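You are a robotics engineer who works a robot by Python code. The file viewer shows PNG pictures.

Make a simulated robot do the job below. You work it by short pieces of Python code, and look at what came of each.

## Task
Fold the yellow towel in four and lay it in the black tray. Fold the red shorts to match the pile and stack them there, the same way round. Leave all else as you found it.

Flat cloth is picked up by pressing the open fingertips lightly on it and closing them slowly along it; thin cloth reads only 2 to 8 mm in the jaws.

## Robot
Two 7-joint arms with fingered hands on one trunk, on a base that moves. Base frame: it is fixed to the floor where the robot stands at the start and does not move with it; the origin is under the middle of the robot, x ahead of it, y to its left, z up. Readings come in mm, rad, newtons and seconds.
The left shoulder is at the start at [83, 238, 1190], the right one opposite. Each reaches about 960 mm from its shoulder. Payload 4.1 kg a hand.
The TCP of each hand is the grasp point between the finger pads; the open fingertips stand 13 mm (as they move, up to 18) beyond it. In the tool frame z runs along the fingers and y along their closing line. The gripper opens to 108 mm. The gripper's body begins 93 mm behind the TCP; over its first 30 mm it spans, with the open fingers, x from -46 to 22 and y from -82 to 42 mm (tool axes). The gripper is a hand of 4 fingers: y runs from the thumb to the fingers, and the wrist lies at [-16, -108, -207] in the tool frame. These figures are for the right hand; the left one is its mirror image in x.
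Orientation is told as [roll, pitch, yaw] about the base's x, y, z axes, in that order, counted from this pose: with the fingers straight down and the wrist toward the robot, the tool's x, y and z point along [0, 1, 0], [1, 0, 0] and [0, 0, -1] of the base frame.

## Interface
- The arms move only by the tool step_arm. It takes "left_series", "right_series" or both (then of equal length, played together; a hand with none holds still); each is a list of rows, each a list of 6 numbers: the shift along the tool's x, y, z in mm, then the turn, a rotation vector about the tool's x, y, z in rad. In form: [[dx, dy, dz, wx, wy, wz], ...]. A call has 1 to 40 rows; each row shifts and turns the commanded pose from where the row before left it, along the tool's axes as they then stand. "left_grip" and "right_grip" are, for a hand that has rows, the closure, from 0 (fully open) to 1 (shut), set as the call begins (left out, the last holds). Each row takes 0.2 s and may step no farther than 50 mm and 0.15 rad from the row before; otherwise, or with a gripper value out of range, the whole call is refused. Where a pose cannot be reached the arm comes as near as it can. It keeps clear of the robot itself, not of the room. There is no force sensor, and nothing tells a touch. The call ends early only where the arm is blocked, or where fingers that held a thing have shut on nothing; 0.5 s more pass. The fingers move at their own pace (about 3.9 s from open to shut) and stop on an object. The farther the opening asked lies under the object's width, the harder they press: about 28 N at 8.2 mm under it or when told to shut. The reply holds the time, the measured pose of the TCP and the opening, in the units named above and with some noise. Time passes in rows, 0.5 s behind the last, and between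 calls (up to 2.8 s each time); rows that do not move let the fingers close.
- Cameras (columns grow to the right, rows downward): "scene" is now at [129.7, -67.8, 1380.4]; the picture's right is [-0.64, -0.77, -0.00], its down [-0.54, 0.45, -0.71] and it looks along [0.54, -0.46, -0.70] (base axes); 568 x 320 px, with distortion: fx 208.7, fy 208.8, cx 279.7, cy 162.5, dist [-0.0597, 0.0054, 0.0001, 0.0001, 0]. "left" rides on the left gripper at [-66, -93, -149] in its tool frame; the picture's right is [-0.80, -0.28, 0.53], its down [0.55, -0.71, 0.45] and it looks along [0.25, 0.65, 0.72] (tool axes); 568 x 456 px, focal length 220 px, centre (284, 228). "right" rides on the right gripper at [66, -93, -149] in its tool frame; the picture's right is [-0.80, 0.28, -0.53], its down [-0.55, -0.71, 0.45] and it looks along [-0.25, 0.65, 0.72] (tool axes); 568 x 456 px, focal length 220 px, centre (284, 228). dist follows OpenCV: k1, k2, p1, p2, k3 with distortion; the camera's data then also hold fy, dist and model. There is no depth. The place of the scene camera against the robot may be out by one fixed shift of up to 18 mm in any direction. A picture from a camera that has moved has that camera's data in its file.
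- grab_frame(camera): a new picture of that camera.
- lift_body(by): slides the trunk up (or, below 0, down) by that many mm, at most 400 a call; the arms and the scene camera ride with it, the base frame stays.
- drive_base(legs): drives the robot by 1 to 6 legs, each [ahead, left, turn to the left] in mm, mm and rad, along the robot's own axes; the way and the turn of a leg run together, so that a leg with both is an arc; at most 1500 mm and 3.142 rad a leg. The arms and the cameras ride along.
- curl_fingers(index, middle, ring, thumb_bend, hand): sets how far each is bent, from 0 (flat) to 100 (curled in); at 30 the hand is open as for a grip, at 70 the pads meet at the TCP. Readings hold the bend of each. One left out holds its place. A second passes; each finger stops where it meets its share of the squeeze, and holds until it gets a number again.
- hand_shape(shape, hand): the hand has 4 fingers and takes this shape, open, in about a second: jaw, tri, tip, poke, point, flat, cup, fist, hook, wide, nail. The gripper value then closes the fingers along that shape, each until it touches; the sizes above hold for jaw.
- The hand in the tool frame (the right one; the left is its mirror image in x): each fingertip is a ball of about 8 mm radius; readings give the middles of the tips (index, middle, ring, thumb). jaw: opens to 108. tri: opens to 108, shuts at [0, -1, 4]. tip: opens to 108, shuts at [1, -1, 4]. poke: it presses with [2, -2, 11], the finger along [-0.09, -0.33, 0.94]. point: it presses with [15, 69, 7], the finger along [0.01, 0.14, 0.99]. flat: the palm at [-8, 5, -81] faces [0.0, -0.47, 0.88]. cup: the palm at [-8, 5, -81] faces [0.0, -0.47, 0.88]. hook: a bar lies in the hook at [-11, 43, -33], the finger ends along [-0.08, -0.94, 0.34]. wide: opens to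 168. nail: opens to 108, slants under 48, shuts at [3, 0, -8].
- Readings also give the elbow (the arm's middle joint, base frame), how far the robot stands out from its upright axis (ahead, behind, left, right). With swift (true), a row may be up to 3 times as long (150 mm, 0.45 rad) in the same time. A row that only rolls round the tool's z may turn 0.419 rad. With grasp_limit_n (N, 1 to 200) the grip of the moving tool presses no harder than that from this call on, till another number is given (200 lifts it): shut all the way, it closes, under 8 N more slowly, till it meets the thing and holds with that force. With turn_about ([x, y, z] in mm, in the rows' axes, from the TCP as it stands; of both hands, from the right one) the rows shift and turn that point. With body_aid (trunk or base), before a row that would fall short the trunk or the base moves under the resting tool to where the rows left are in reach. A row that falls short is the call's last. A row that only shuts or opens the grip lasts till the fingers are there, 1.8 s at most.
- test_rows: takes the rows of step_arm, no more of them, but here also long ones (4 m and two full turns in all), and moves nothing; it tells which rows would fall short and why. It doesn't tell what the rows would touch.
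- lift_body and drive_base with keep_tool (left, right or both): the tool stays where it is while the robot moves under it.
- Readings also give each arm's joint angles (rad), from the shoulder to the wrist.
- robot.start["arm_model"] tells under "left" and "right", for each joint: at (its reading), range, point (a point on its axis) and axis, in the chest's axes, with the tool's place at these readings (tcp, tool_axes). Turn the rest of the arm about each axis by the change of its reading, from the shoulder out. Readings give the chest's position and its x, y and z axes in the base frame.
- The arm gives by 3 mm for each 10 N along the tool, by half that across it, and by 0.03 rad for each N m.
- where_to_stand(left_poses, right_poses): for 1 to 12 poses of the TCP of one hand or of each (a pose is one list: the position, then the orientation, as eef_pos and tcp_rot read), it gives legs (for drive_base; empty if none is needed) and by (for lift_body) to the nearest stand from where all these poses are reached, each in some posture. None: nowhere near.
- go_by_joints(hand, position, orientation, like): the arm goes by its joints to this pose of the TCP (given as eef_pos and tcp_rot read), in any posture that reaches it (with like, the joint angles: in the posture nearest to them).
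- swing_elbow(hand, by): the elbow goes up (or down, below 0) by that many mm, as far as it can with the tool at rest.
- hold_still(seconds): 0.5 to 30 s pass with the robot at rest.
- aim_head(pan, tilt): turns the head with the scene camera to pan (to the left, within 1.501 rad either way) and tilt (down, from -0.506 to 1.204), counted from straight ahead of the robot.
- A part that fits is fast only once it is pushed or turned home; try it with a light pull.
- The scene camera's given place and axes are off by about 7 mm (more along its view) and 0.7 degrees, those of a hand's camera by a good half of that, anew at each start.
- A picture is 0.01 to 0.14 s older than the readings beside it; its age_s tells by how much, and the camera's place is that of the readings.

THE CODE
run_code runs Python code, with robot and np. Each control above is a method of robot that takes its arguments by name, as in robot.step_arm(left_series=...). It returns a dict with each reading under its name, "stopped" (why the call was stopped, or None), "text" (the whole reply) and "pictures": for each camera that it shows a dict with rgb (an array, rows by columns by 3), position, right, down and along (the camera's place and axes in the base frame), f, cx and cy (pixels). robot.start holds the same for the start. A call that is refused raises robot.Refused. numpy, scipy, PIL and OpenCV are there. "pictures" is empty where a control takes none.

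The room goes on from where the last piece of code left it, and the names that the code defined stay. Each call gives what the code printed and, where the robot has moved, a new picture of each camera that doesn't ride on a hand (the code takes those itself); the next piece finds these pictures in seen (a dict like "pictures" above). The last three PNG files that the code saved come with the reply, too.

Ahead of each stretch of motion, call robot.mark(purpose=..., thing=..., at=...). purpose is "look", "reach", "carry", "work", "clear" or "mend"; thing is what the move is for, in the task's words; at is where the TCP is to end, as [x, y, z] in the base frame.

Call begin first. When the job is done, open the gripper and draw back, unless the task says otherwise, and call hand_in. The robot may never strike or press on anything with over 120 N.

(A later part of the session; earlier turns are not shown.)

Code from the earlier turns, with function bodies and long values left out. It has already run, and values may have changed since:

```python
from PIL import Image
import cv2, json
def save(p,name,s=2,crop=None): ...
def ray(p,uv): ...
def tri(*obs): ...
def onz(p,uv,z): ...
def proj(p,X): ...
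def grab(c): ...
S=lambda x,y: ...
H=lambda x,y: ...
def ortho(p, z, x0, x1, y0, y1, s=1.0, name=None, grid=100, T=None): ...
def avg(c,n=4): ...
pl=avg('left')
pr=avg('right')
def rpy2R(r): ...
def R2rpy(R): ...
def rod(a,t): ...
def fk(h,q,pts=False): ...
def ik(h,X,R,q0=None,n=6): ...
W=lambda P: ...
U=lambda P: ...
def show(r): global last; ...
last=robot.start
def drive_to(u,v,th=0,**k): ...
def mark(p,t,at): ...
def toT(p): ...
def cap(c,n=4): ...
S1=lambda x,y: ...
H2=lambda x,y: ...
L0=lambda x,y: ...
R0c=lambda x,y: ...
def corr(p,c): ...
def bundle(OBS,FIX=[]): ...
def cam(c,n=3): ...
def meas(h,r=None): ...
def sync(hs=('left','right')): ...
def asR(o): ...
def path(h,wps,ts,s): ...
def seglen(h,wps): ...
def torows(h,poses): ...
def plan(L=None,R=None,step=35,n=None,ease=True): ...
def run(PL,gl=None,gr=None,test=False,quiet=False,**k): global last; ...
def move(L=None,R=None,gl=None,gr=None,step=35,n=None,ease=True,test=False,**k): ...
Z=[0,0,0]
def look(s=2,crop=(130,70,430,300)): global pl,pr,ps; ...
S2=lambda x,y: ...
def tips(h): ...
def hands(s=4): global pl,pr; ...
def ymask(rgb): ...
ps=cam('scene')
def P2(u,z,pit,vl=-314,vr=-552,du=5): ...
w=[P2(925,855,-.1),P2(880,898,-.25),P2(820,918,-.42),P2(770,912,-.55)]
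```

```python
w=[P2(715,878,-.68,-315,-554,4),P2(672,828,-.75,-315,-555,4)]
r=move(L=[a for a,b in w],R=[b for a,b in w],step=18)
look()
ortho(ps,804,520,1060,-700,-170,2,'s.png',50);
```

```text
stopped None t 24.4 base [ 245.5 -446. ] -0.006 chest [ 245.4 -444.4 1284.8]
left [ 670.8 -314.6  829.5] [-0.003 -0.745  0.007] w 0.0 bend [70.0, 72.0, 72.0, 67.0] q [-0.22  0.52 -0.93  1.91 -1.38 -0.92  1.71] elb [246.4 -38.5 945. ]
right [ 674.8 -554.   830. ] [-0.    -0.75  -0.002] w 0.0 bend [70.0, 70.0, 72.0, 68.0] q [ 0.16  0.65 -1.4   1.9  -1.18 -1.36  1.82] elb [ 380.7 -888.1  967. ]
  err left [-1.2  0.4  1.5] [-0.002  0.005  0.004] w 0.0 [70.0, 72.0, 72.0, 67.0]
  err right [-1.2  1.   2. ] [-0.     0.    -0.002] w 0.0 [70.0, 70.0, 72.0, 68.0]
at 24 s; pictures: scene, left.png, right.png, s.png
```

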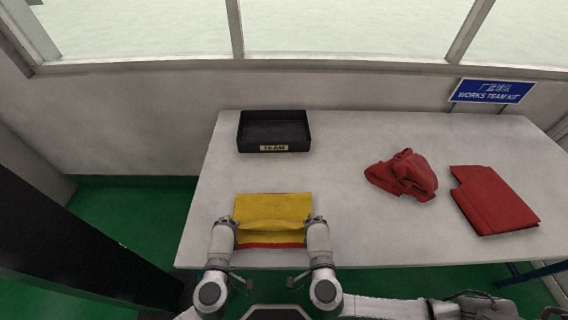

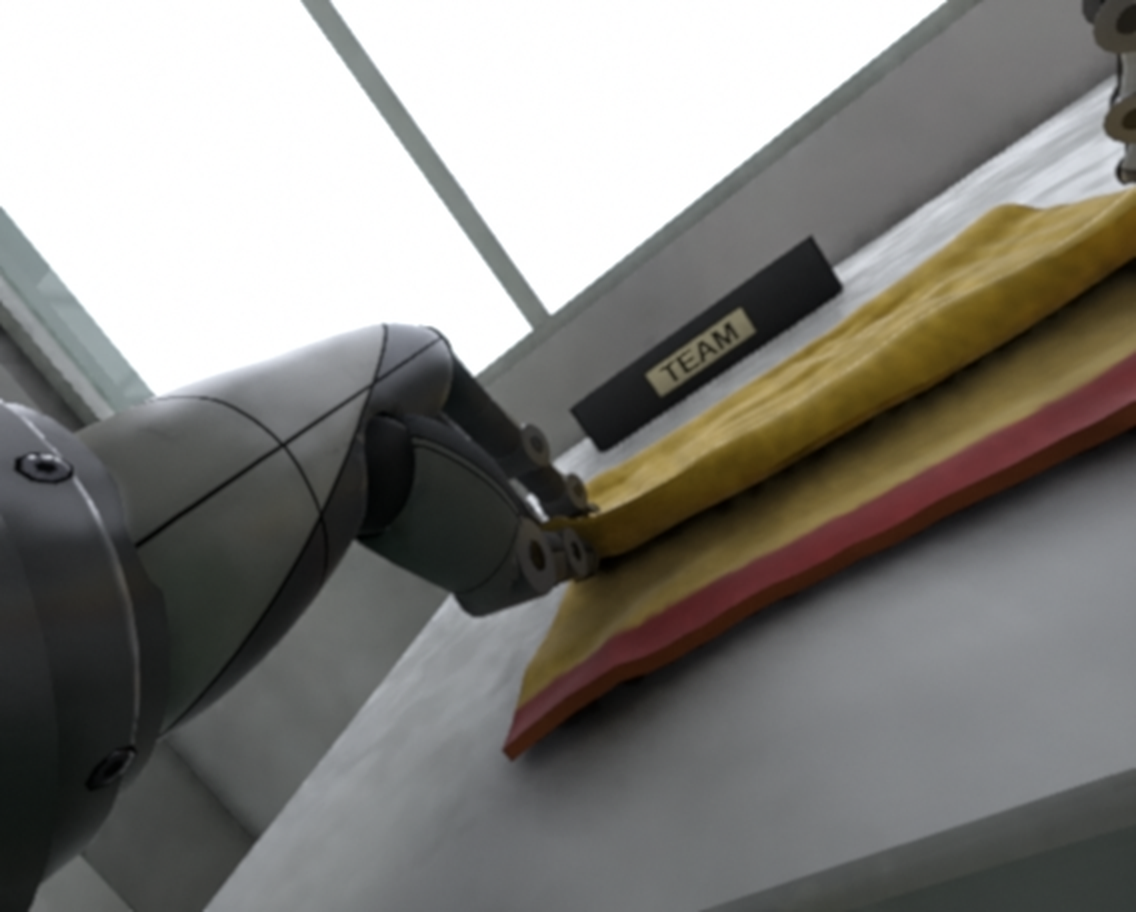

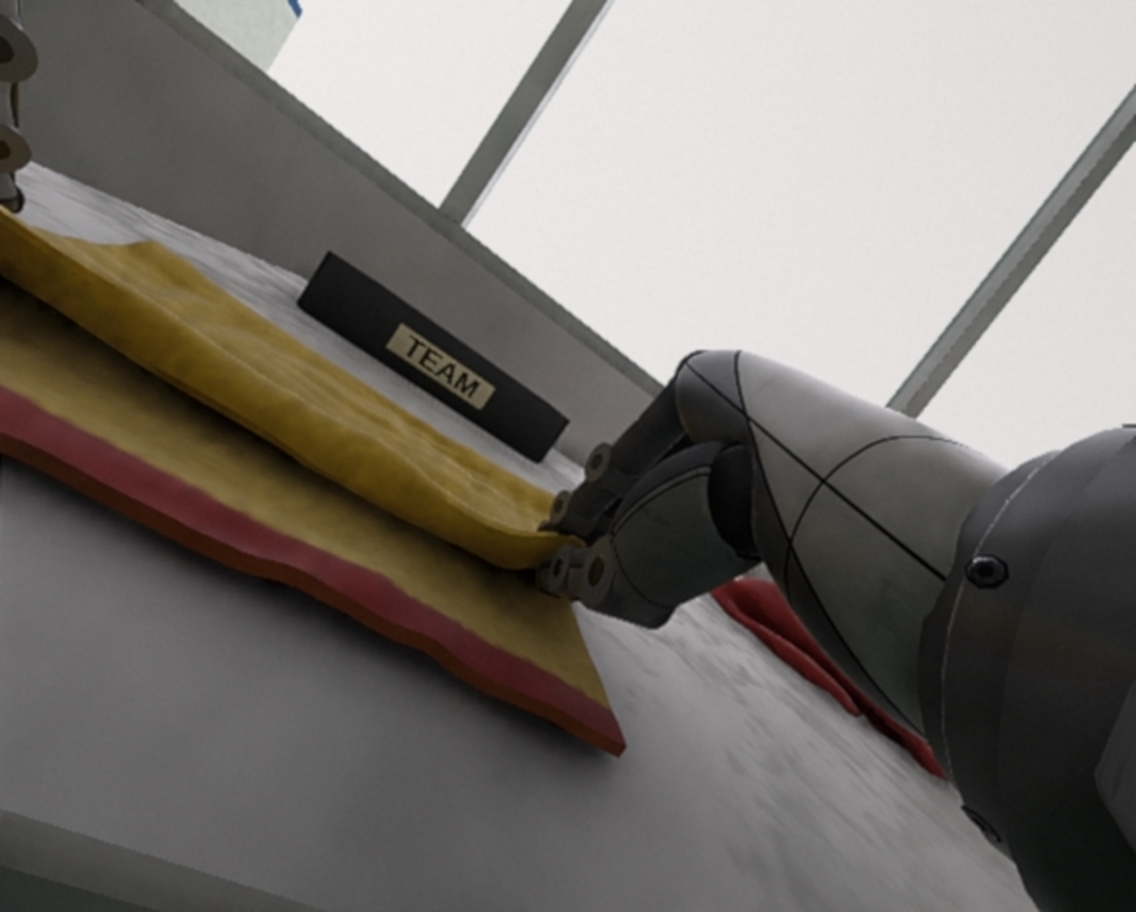

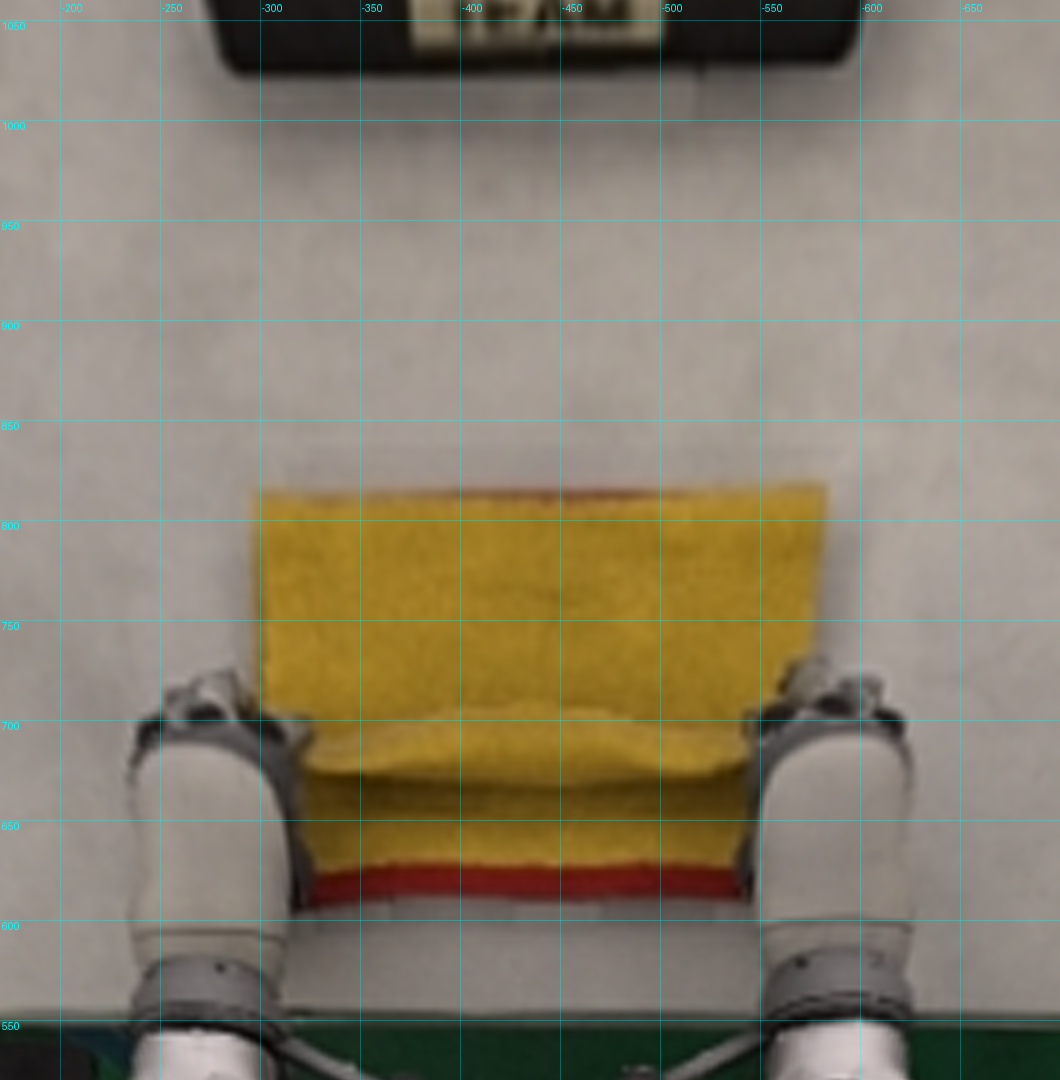

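```python
w=[P2(663,827,-.75,-315,-555,4)]
r=move(L=[a for a,b in w],R=[b for a,b in w],n=2,quiet=True)
mark('clear','yellow towel',[660,-315,840])
w=[P2(660,840,-.75,-315,-555,4)]
r=move(L=[a for a,b in w],R=[b for a,b in w],n=8,gl=.55,gr=.55,ease=False,quiet=True)
look()
ortho(ps,808,520,900,-700,-170,2,'s.png',50);
```

```text
err left [-1.   1.   1.3] [-0.002  0.006  0.003] w 0.0 [70.0, 72.0, 72.0, 67.0]
  err right [-0.8  1.2  1.5] [-0.001 -0.002 -0.003] w 0.0 [70.0, 70.0, 72.0, 68.0]
  err left [-0.8  0.7  0.8] [-0.003  0.005  0.003] w 48.6 [52.0, 52.0, 52.0, 52.0]
  err right [-1.   1.2  1.3] [-0.001 -0.002 -0.003] w 49.2 [52.0, 52.0, 52.0, 53.0]
at 28 s; pictures: scene, left.png, right.png, s.png
```

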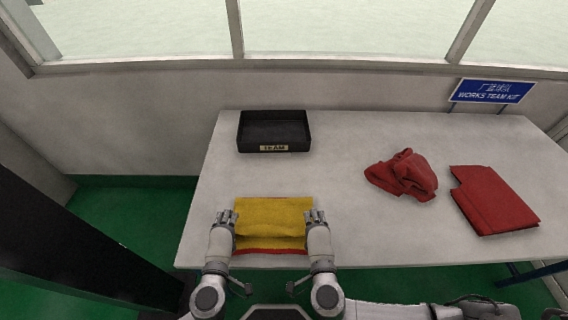

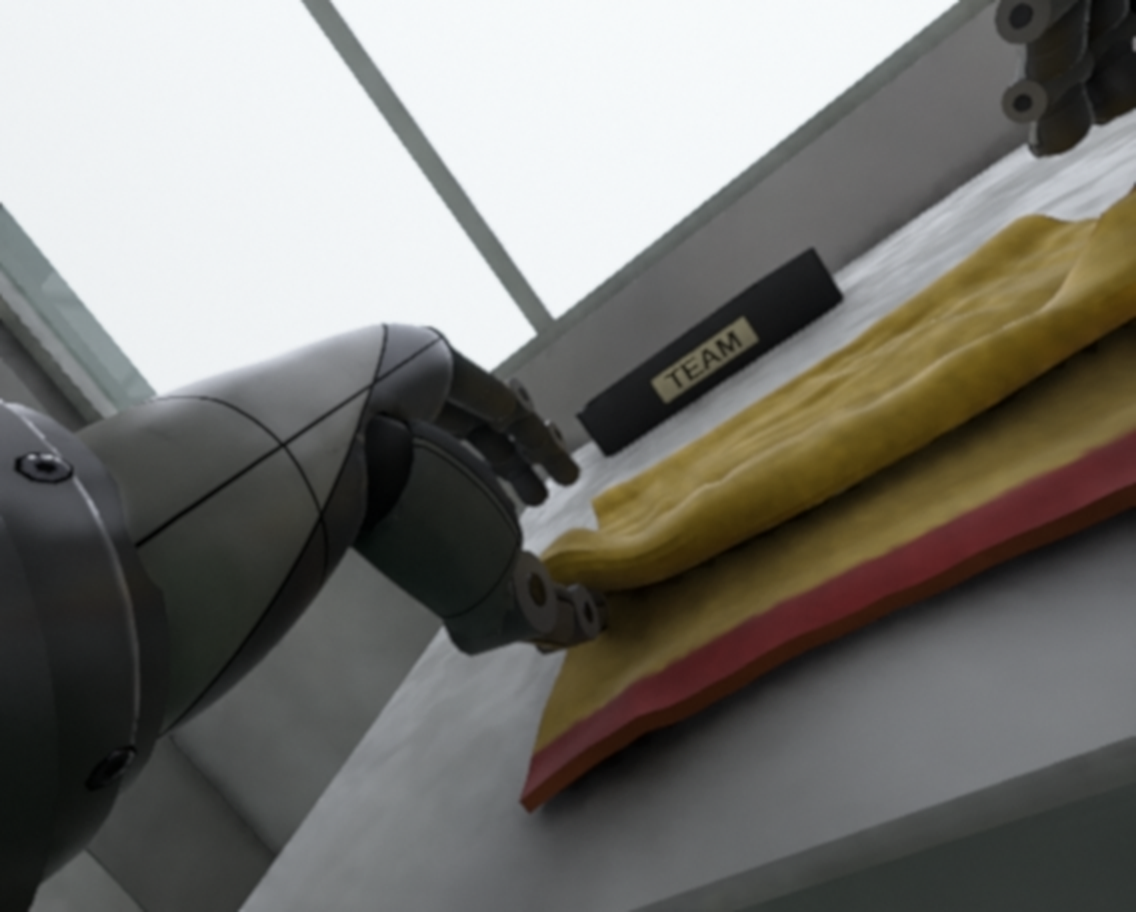

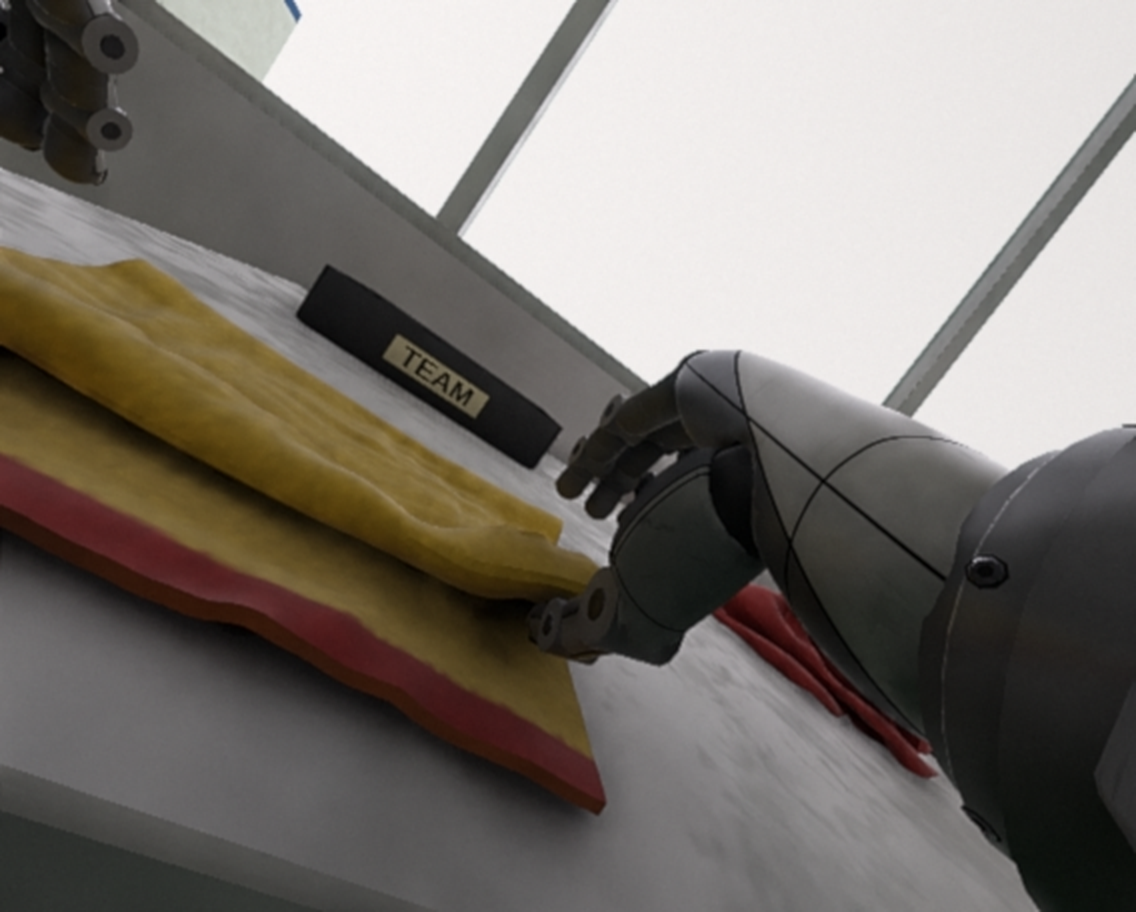

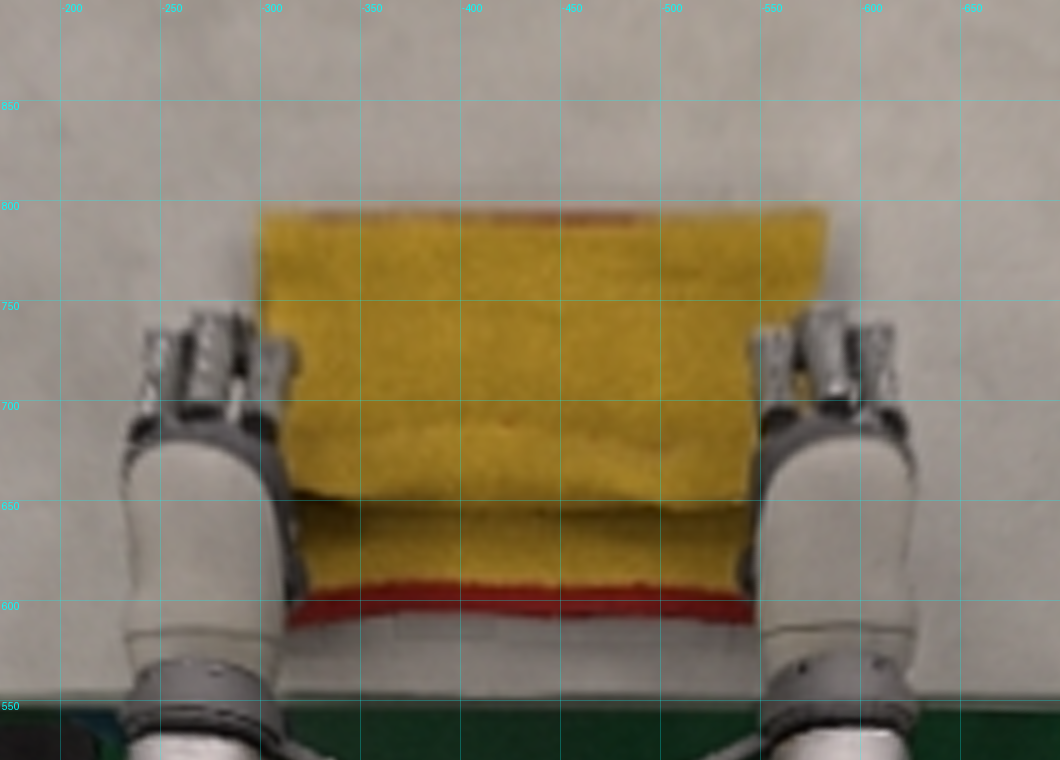

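```python
print(tips('left'),tips('right'))
pl,pr,ps=cam('left',6),cam('right',6),cam('scene',8)
def enh(p,crop,s,name,g=1.0):
    im=np.array(Image.fromarray(p['rgb']).crop(crop).resize((int((crop[2]-crop[0])*s),int((crop[3]-crop[1])*s)),Image.BICUBIC)).astype(np.float32)
    bl=cv2.GaussianBlur(im,(0,0),s*2.0);im=np.clip((im+1.5*(im-bl))*g,0,255).astype(np.uint8)
    Image.fromarray(im).save(name);return im
enh(pl,(250,170,450,330),6,'left.png',1.2);enh(pr,(130,190,330,350),6,'right.png',1.3);enh(ps,(220,185,325,265),10,'s.png',1.2)
```

```text
[[ 686.1 -323.8  858.7]
 [ 685.6 -304.   858.6]
 [ 683.5 -286.3  863.2]
 [ 636.9 -311.3  817. ]] [[ 689.7 -545.   860.6]
 [ 689.3 -563.8  860.2]
 [ 686.5 -581.   863.4]
 [ 641.5 -556.7  815.9]]
at 28 s; pictures: left.png, right.png, s.png
```

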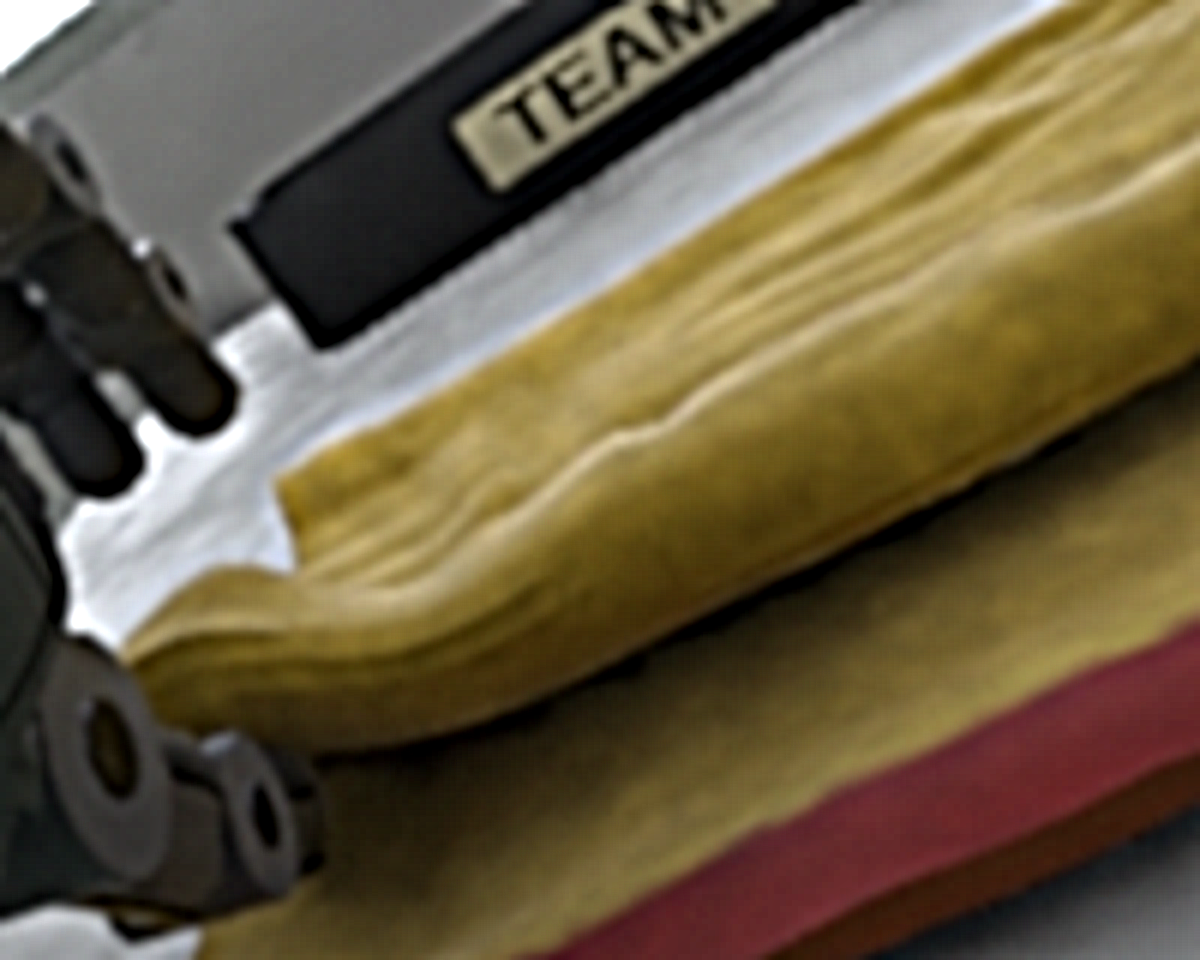

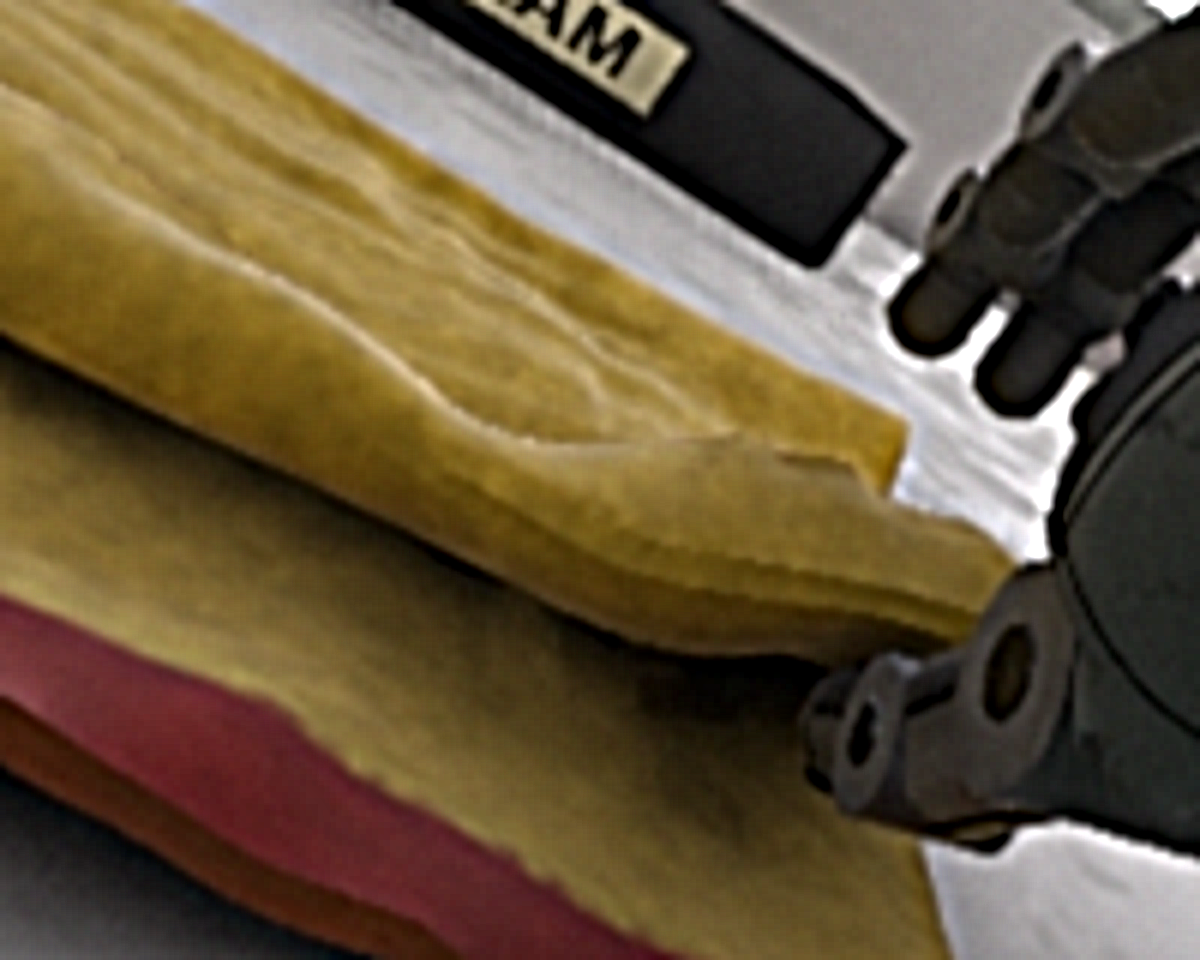

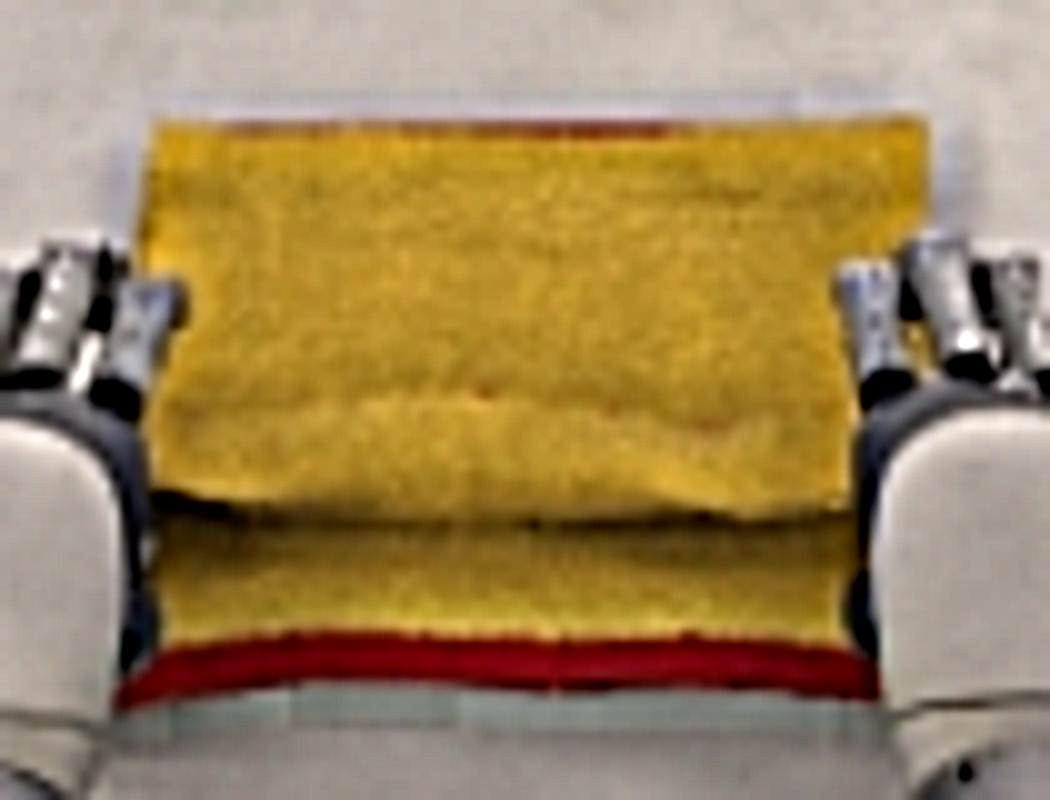

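```python
mark('mend','yellow towel',[660,-338,832])
w=[P2(645,850,-.45,-322,-547,3),P2(660,842,-.1,-334,-535,2),P2(660,835,.1,-338,-532,2)]
r=move(L=[a for a,b in w],R=[b for a,b in w],step=35,gl=.35,gr=.35)
print(tips('left'),tips('right'))
look()
ortho(ps,808,520,900,-700,-170,2,'s.png',50);
```

```text
stopped None t 30.5 base [ 245.5 -446. ] -0.006 chest [ 246.8 -444.6 1285.3]
left [ 658.9 -337.6  835.8] [-0.004  0.101 -0.   ] w 72.0 bend [44.0, 44.0, 44.0, 43.0] q [ 0.03  0.32 -0.83  2.24 -0.19 -1.67  0.86] elb [ 347.3 -109.4  915. ]
right [ 661.2 -530.   835.5] [-0.002  0.101  0.002] w 69.9 bend [44.0, 44.0, 44.0, 44.0] q [ 0.3   0.52 -1.13  2.25 -0.05 -1.7   1.26] elb [ 441.3 -842.6  959. ]
  err left [-1.1  0.4  0.8] [-0.004  0.001 -0.   ] w 72.0 [44.0, 44.0, 44.0, 43.0]
  err right [-0.8  2.   0.5] [-0.002  0.001  0.002] w 69.9 [44.0, 44.0, 44.0, 44.0]
[[ 700.7 -347.   826.2]
 [ 701.2 -328.   827.6]
 [ 701.6 -309.6  831.8]
 [ 615.4 -332.4  836.8]] [[ 702.3 -520.9  827.3]
 [ 702.7 -540.4  826.8]
 [ 704.5 -557.   831.8]
 [ 617.2 -535.6  837.2]]
at 31 s; pictures: scene, left.png, right.png, s.png
```

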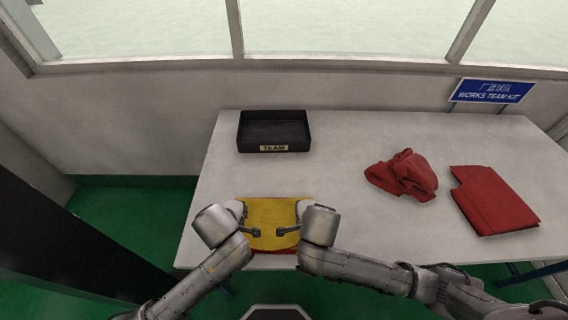

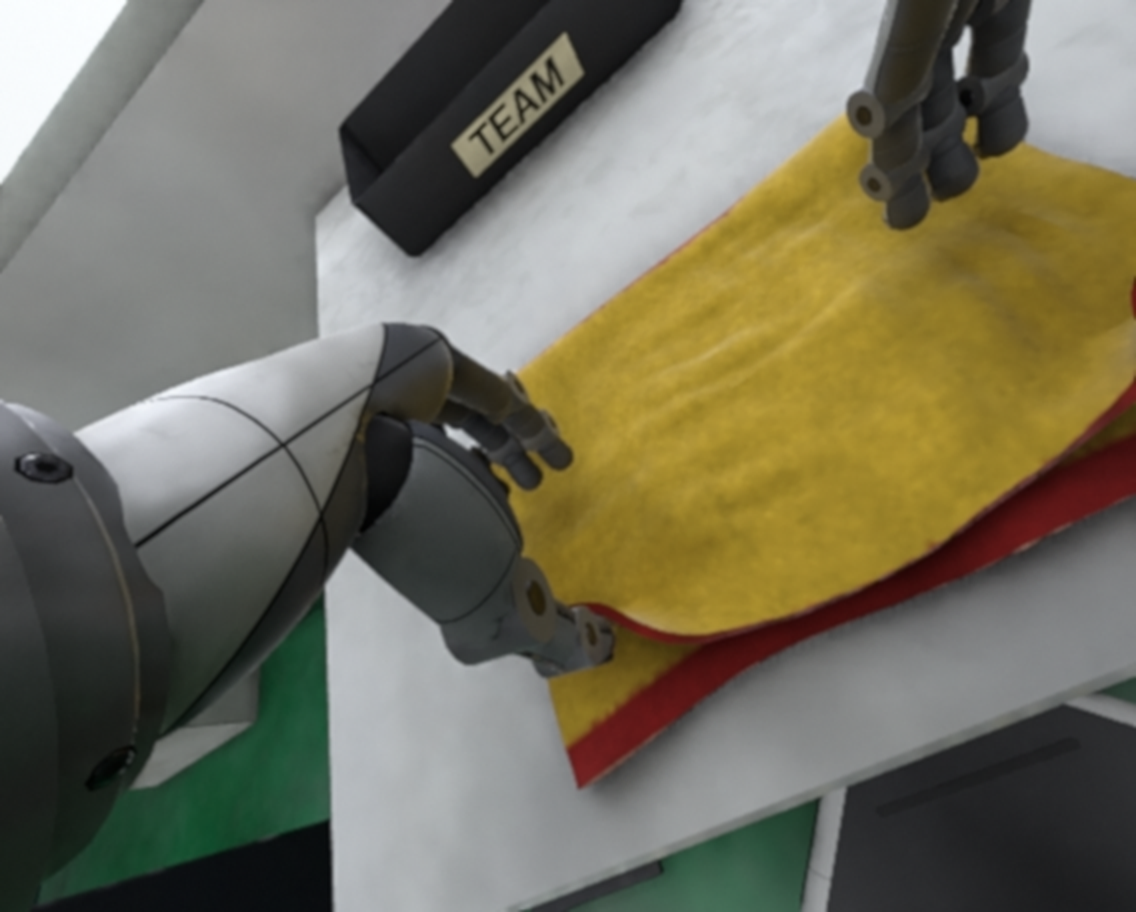

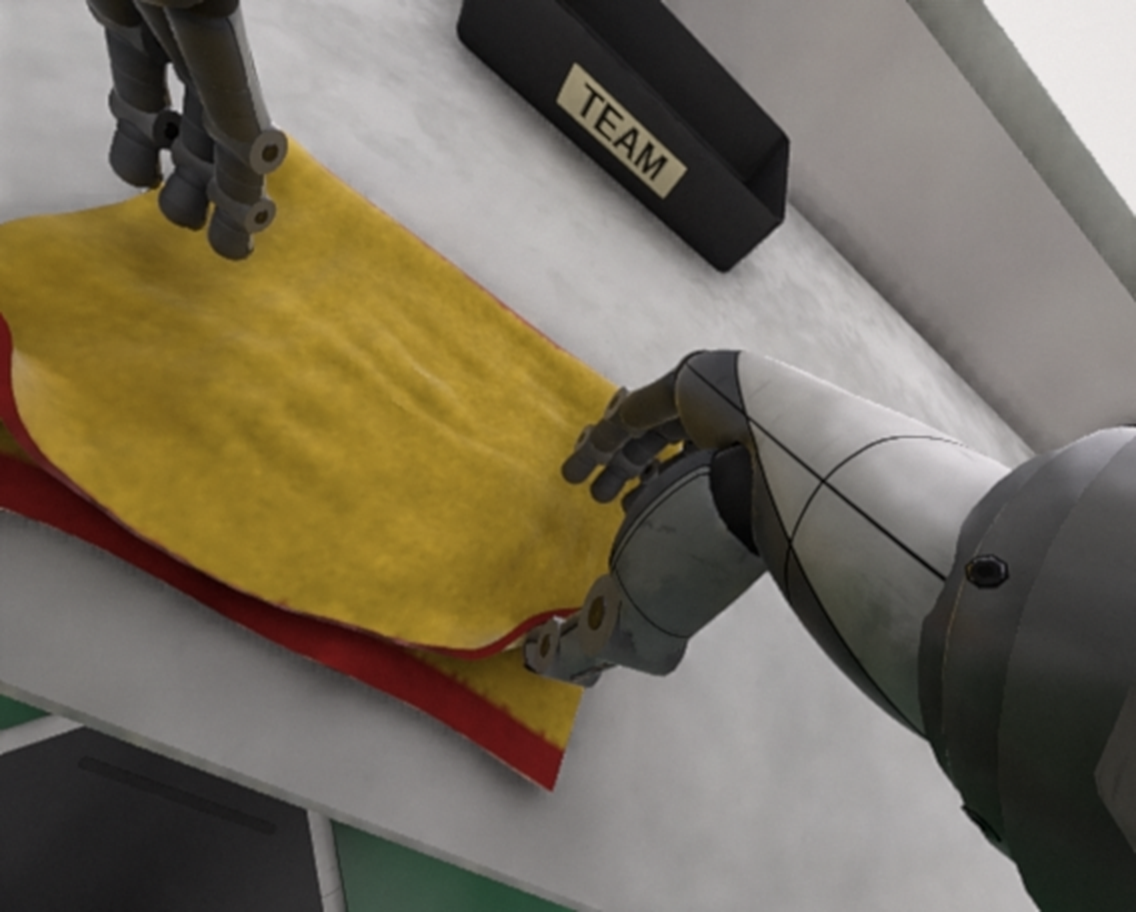

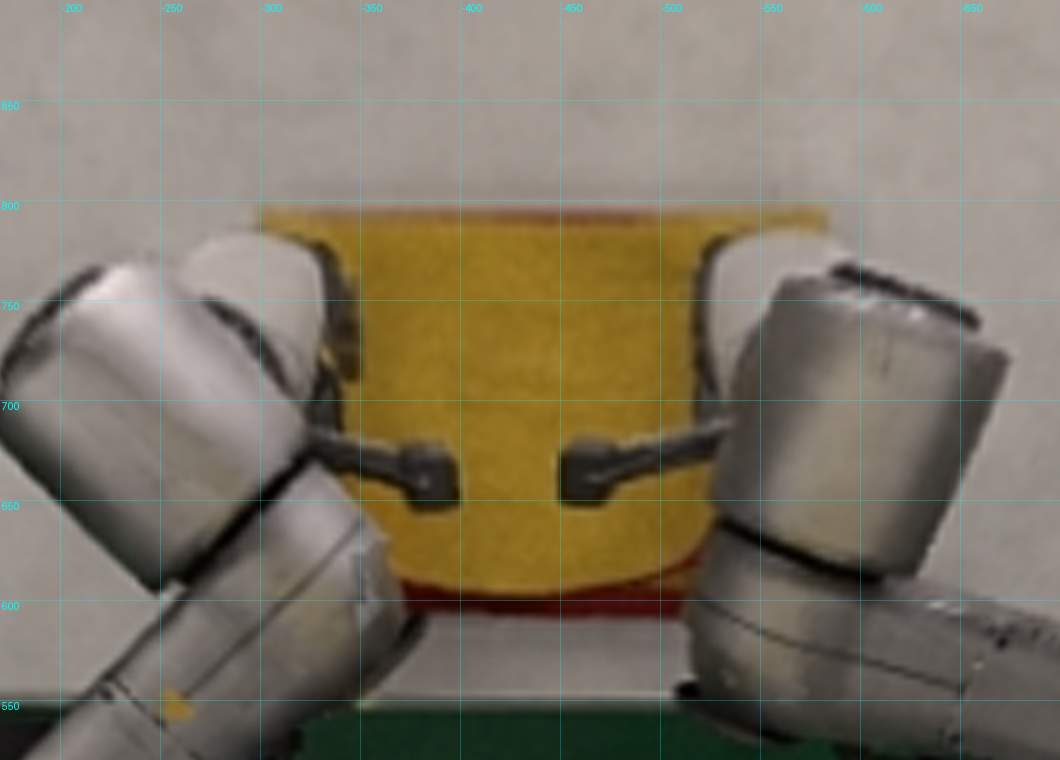

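```python
def chk(h,X,o,cz=None,base=None,n=4):
    c=U(last['chest position']).astype(float)
    if cz: c[2]=cz
    if base is not None: c[:2]=base
    q,e=ik(h,np.array(X,float)-c,asR(o),np.array(last[h+'_joint angles']),n=n)
    P=fk(h,q,True)[2]+c
    print(h,X,np.round(o,2) if np.ndim(o)==1 else '',round(e,1),q.round(2),'elb',P[3].round(),'wr',P[5].round())
Y=np.pi/2
chk('left',[625,-552,815],[0,0,-Y]);chk('left',[625,-355,832],[0,-.5,-Y])
chk('right',[755,-552,815],[0,0,Y]);chk('right',[755,-355,832],[0,.5,Y])
chk('left',[755,-552,815],[0,0,-Y]);chk('left',[755,-355,832],[0,-.5,-Y])
chk('right',[625,-552,815],[0,0,Y]);chk('right',[625,-355,832],[0,.5,Y])
for ul,ur in [(620,755),(755,620)]:
  move(L=[([625,-338,850],[0,0,0]),([ul,-400,900],[0,0,-1.2]),([ul,-552,850],[0,0,-Y]),([ul,-552,815],[0,0,-Y]),([ul,-440,890],[0,-.3,-Y]),([ul,-355,832],[0,-.5,-Y])],
     R=[([627,-532,850],[0,0,0]),([ur,-560,900],[0,0,1.2]),([ur,-552,850],[0,0,Y]),([ur,-552,815],[0,0,Y]),([ur,-440,890],[0,.3,Y]),([ur,-355,832],[0,.5,Y])],test=True)
```

```text
left [625, -552, 815] [ 0.    0.   -1.57] 0.0 [ 0.67  0.4  -1.34  2.01  0.69 -1.03  0.06] elb [ 572. -109. 1008.] wr [ 641. -444. 1022.]
left [625, -355, 832] [ 0.   -0.5  -1.57] 0.0 [ 0.38  0.97 -1.17  1.8  -0.83  0.53  1.36] elb [ 451.   89. 1073.] wr [ 641. -161.  962.]
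right [755, -552, 815] [0.   0.   1.57] 0.0 [ 0.71  0.85 -1.15  1.92  1.32 -0.85 -0.55] elb [ 562. -920. 1105.] wr [ 771. -660. 1022.]
right [755, -355, 832] [0.   0.5  1.57] 0.0 [ 1.22  0.26 -1.55  1.59  1.2  -1.16  0.05] elb [ 693. -671. 1162.] wr [ 771. -351. 1065.]
left [755, -552, 815] [ 0.    0.   -1.57] 0.0 [ 0.83  0.36 -1.22  1.68  1.03 -0.94 -0.24] elb [ 621. -136. 1050.] wr [ 771. -444. 1022.]
left [755, -355, 832] [ 0.   -0.5  -1.57] 0.0 [ 0.61  0.84 -1.2   1.44 -0.65  0.72  1.29] elb [ 532.   42. 1077.] wr [ 771. -161.  962.]
right [625, -552, 815] [0.   0.   1.57] 0.0 [ 0.52  0.96 -1.24  2.27  0.93 -0.83 -0.26] elb [ 495. -962. 1092.] wr [ 641. -660. 1022.]
right [625, -355, 832] [0.   0.5  1.57] 0.0 [ 1.19  0.27 -1.67  1.95  1.   -1.22  0.44] elb [ 688. -680. 1148.] wr [ 641. -351. 1065.]
every row is in reach
left fingertips at the last pose, as now bent (base frame): [[566.0, -456.0, 849.0], [585.0, -457.0, 850.0], [603.0, -457.0, 853.0], [588.0, -381.0, 809.0]]
right fingertips at the last pose, as now bent (base frame): [[708.0, -395.0, 809.0], [726.0, -397.0, 809.0], [744.0, -396.0, 812.0], [714.0, -470.0, 851.0]]
every row is in reach
left fingertips at the last pose, as now bent (base frame): [[700.0, -470.0, 849.0], [719.0, -471.0, 850.0], [737.0, -471.0, 853.0], [722.0, -395.0, 809.0]]
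right fingertips at the last pose, as now bent (base frame): [[574.0, -381.0, 809.0], [592.0, -383.0, 809.0], [610.0, -382.0, 812.0], [580.0, -456.0, 851.0]]
at 31 s; pictures: scene
```

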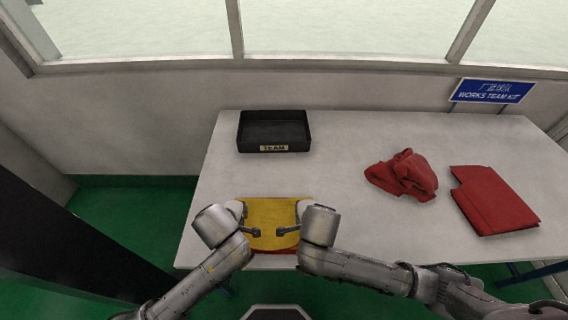

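```python
L=[([622,-338,845],[0,0,0]),([630,-335,890],[0,0,-.35]),([740,-345,895],[0,0,-1.25]),([766,-332,862],[0,0,-Y])]
R=[([624,-532,845],[0,0,0]),([612,-525,890],[0,0,.35]),([615,-420,895],[0,0,1.25]),([622,-328,862],[0,0,Y])]
move(L=L,R=R,test=True)
mark('reach','yellow towel',[766,-332,818])
r=move(L=L,R=R,step=40,gl=.46,gr=.46)
print(tips('left'),tips('right'))
look()
ortho(ps,808,520,900,-700,-170,2,'s.png',50);
```

```text
every row is in reach
left fingertips at the last pose, as now bent (base frame): [[713.0, -451.0, 857.0], [732.0, -453.0, 858.0], [750.0, -454.0, 862.0], [736.0, -367.0, 859.0]]
right fingertips at the last pose, as now bent (base frame): [[579.0, -347.0, 858.0], [598.0, -349.0, 858.0], [615.0, -350.0, 862.0], [584.0, -433.0, 860.0]]
stopped None t 35.1 base [ 245.5 -446. ] -0.006 chest [ 248.4 -443.3 1285.1]
left [ 764.7 -330.2  863.2] [-0.002 -0.002 -1.57 ] w 57.9 bend [48.0, 49.0, 48.0, 49.0] q [ 0.59  0.79 -0.84  1.99  1.3  -1.13 -0.56] elb [ 540.2   26.5 1070. ]
right [ 621.1 -327.   863. ] [0.003 0.    1.57 ] w 58.5 bend [49.0, 48.0, 49.0, 49.0] q [ 0.88  0.45 -1.46  2.12  0.71 -0.98  0.29] elb [ 626.6 -777.9 1069. ]
  err left [-1.3  1.8  1.2] [-0.002  0.002  0.001] w 57.9 [48.0, 49.0, 48.0, 49.0]
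  err right [-0.9  1.   1. ] [ 0.     0.003 -0.   ] w 58.5 [49.0, 48.0, 49.0, 49.0]
[[ 756.9 -366.6  858.4]
 [ 774.4 -367.3  859.1]
 [ 792.5 -368.6  863.4]
 [ 767.9 -293.7  860.5]] [[ 612.2 -290.1  859. ]
 [ 631.1 -290.1  859.8]
 [ 648.7 -289.6  863.1]
 [ 624.7 -363.7  859.8]]
at 35 s; pictures: scene, left.png, right.png, s.png
```

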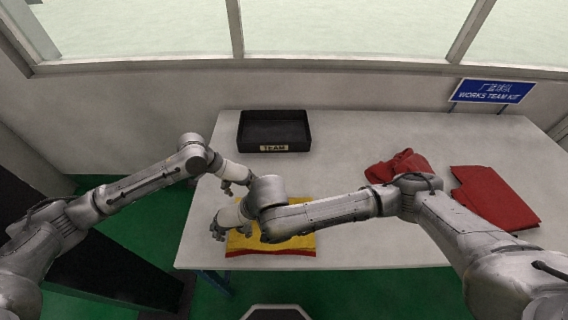

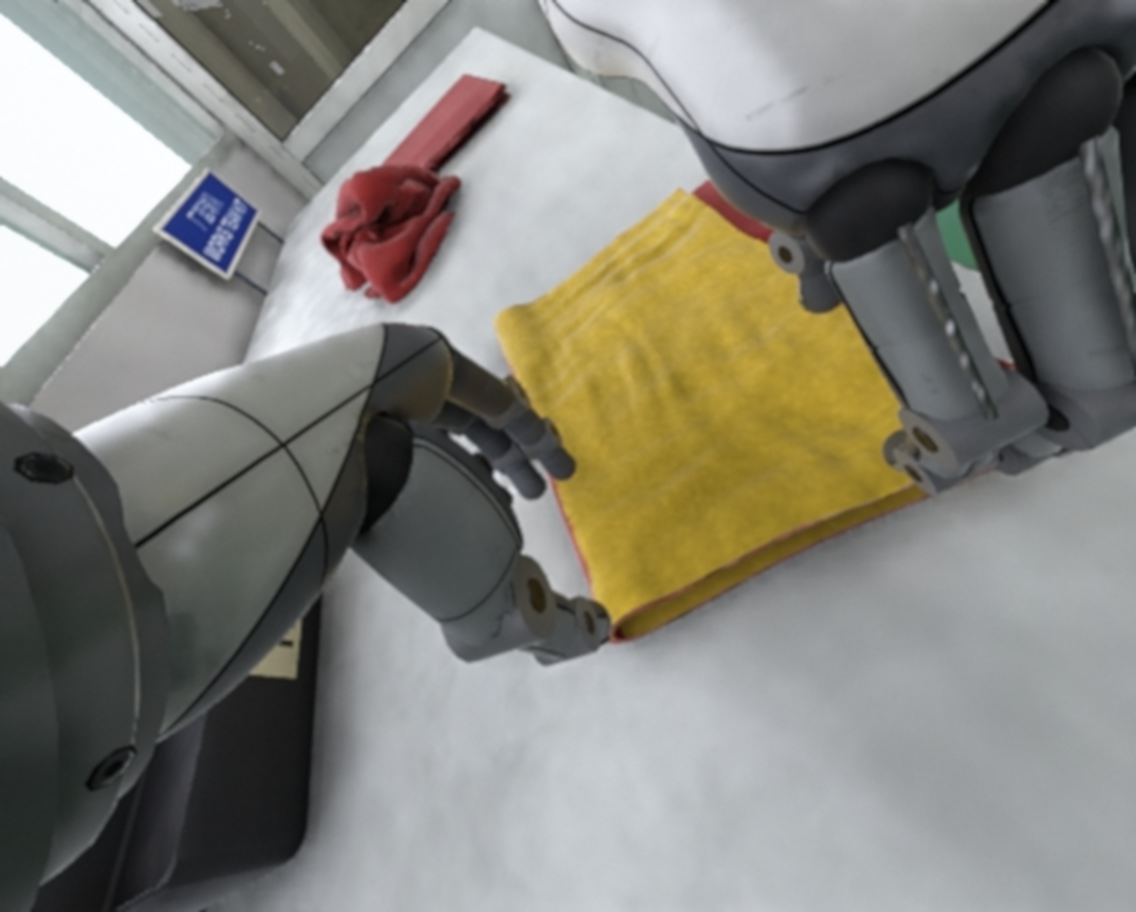

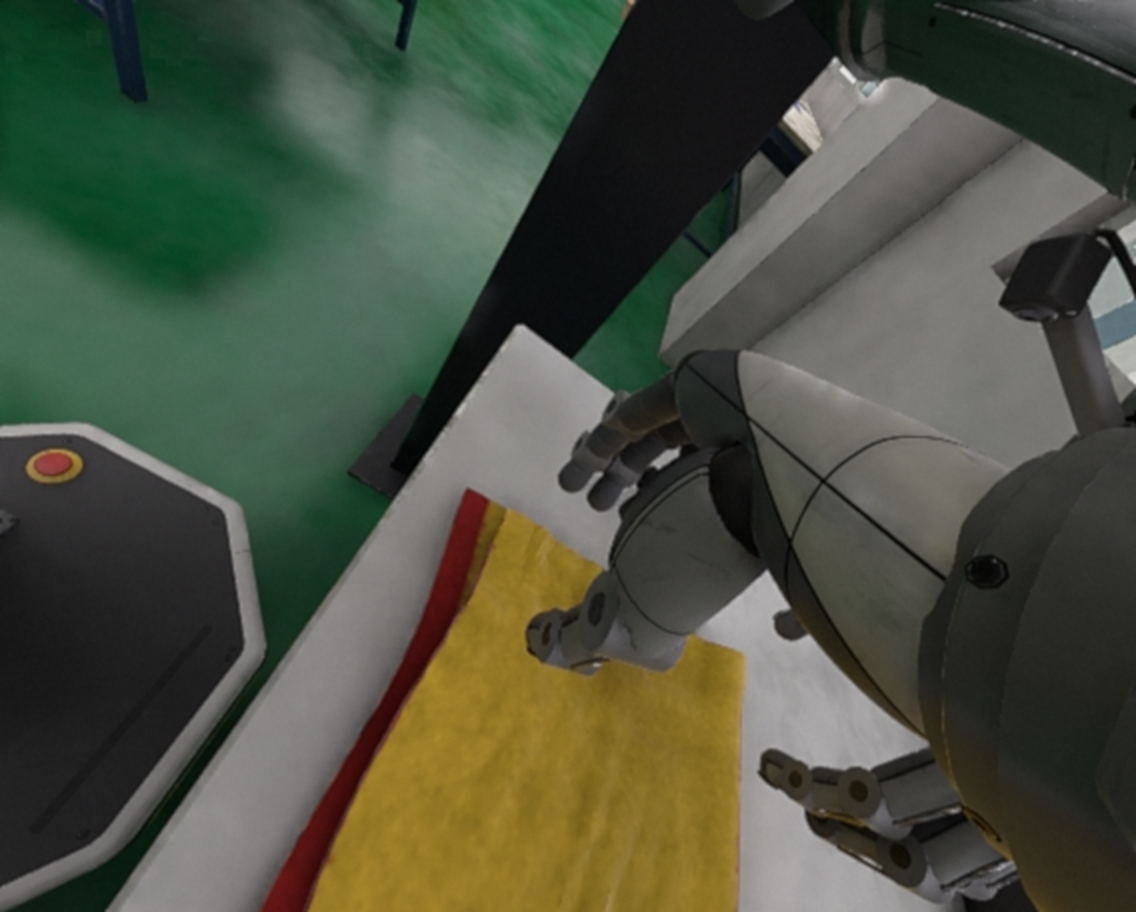

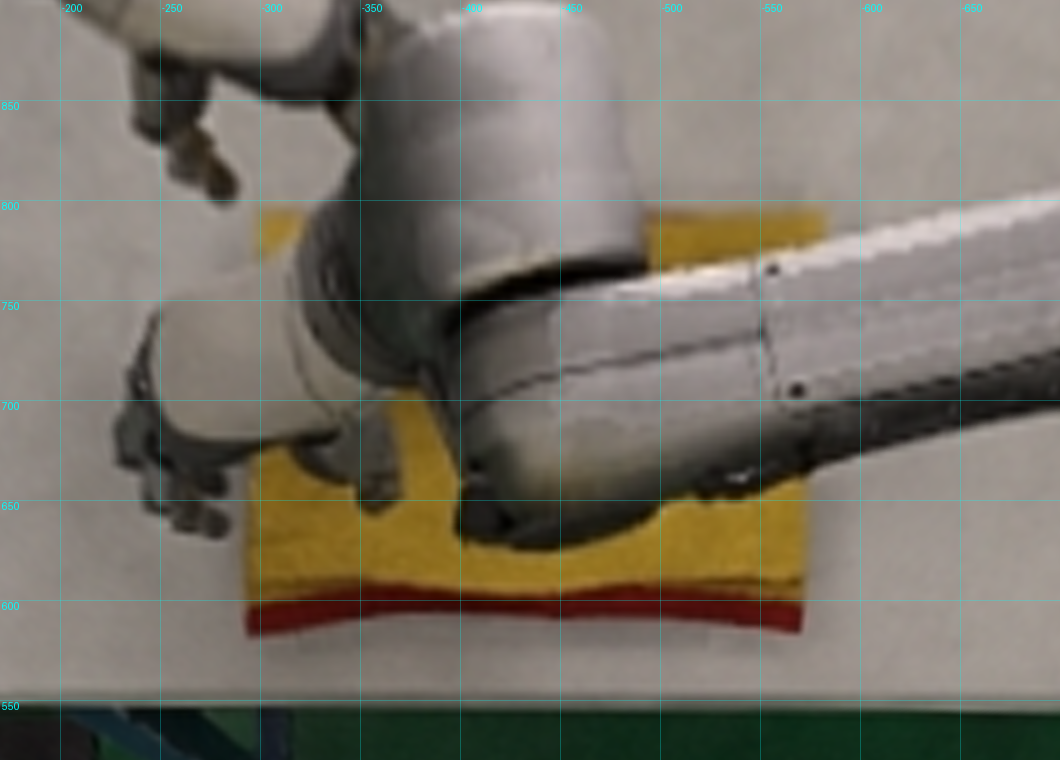

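```python
print('bottom NL',onz(pr,H2(468,488),803),'top NL',onz(pr,H2(507,507),809))
print('crease L',tri((pr,H2(745,657)),(pl,H2(611,632))))
print('top NR',onz(pl,H2(683,188),810),'bot NR',onz(pl,H2(712,179),803),'crease R',onz(pl,H2(497,316),811))
a=ortho(pl,808,540,840,-620,-250,2.5,'left.png',25);b=ortho(pr,807,540,840,-620,-250,2.5,'right.png',25)
enh(pl,(290,220,490,340),7,'s.png');
```

```text
bottom NL [ 573.5 -288.7  803. ] top NL [ 596.9 -289.8  809. ]
crease L (array([ 771.3, -303.1,  824.8]), [3.3, 3.3])
top NR [ 595.8 -583.7  810. ] bot NR [ 575. -579.  803.] crease R [ 779.4 -614.5  811. ]
at 35 s; pictures: left.png, right.png, s.png
```

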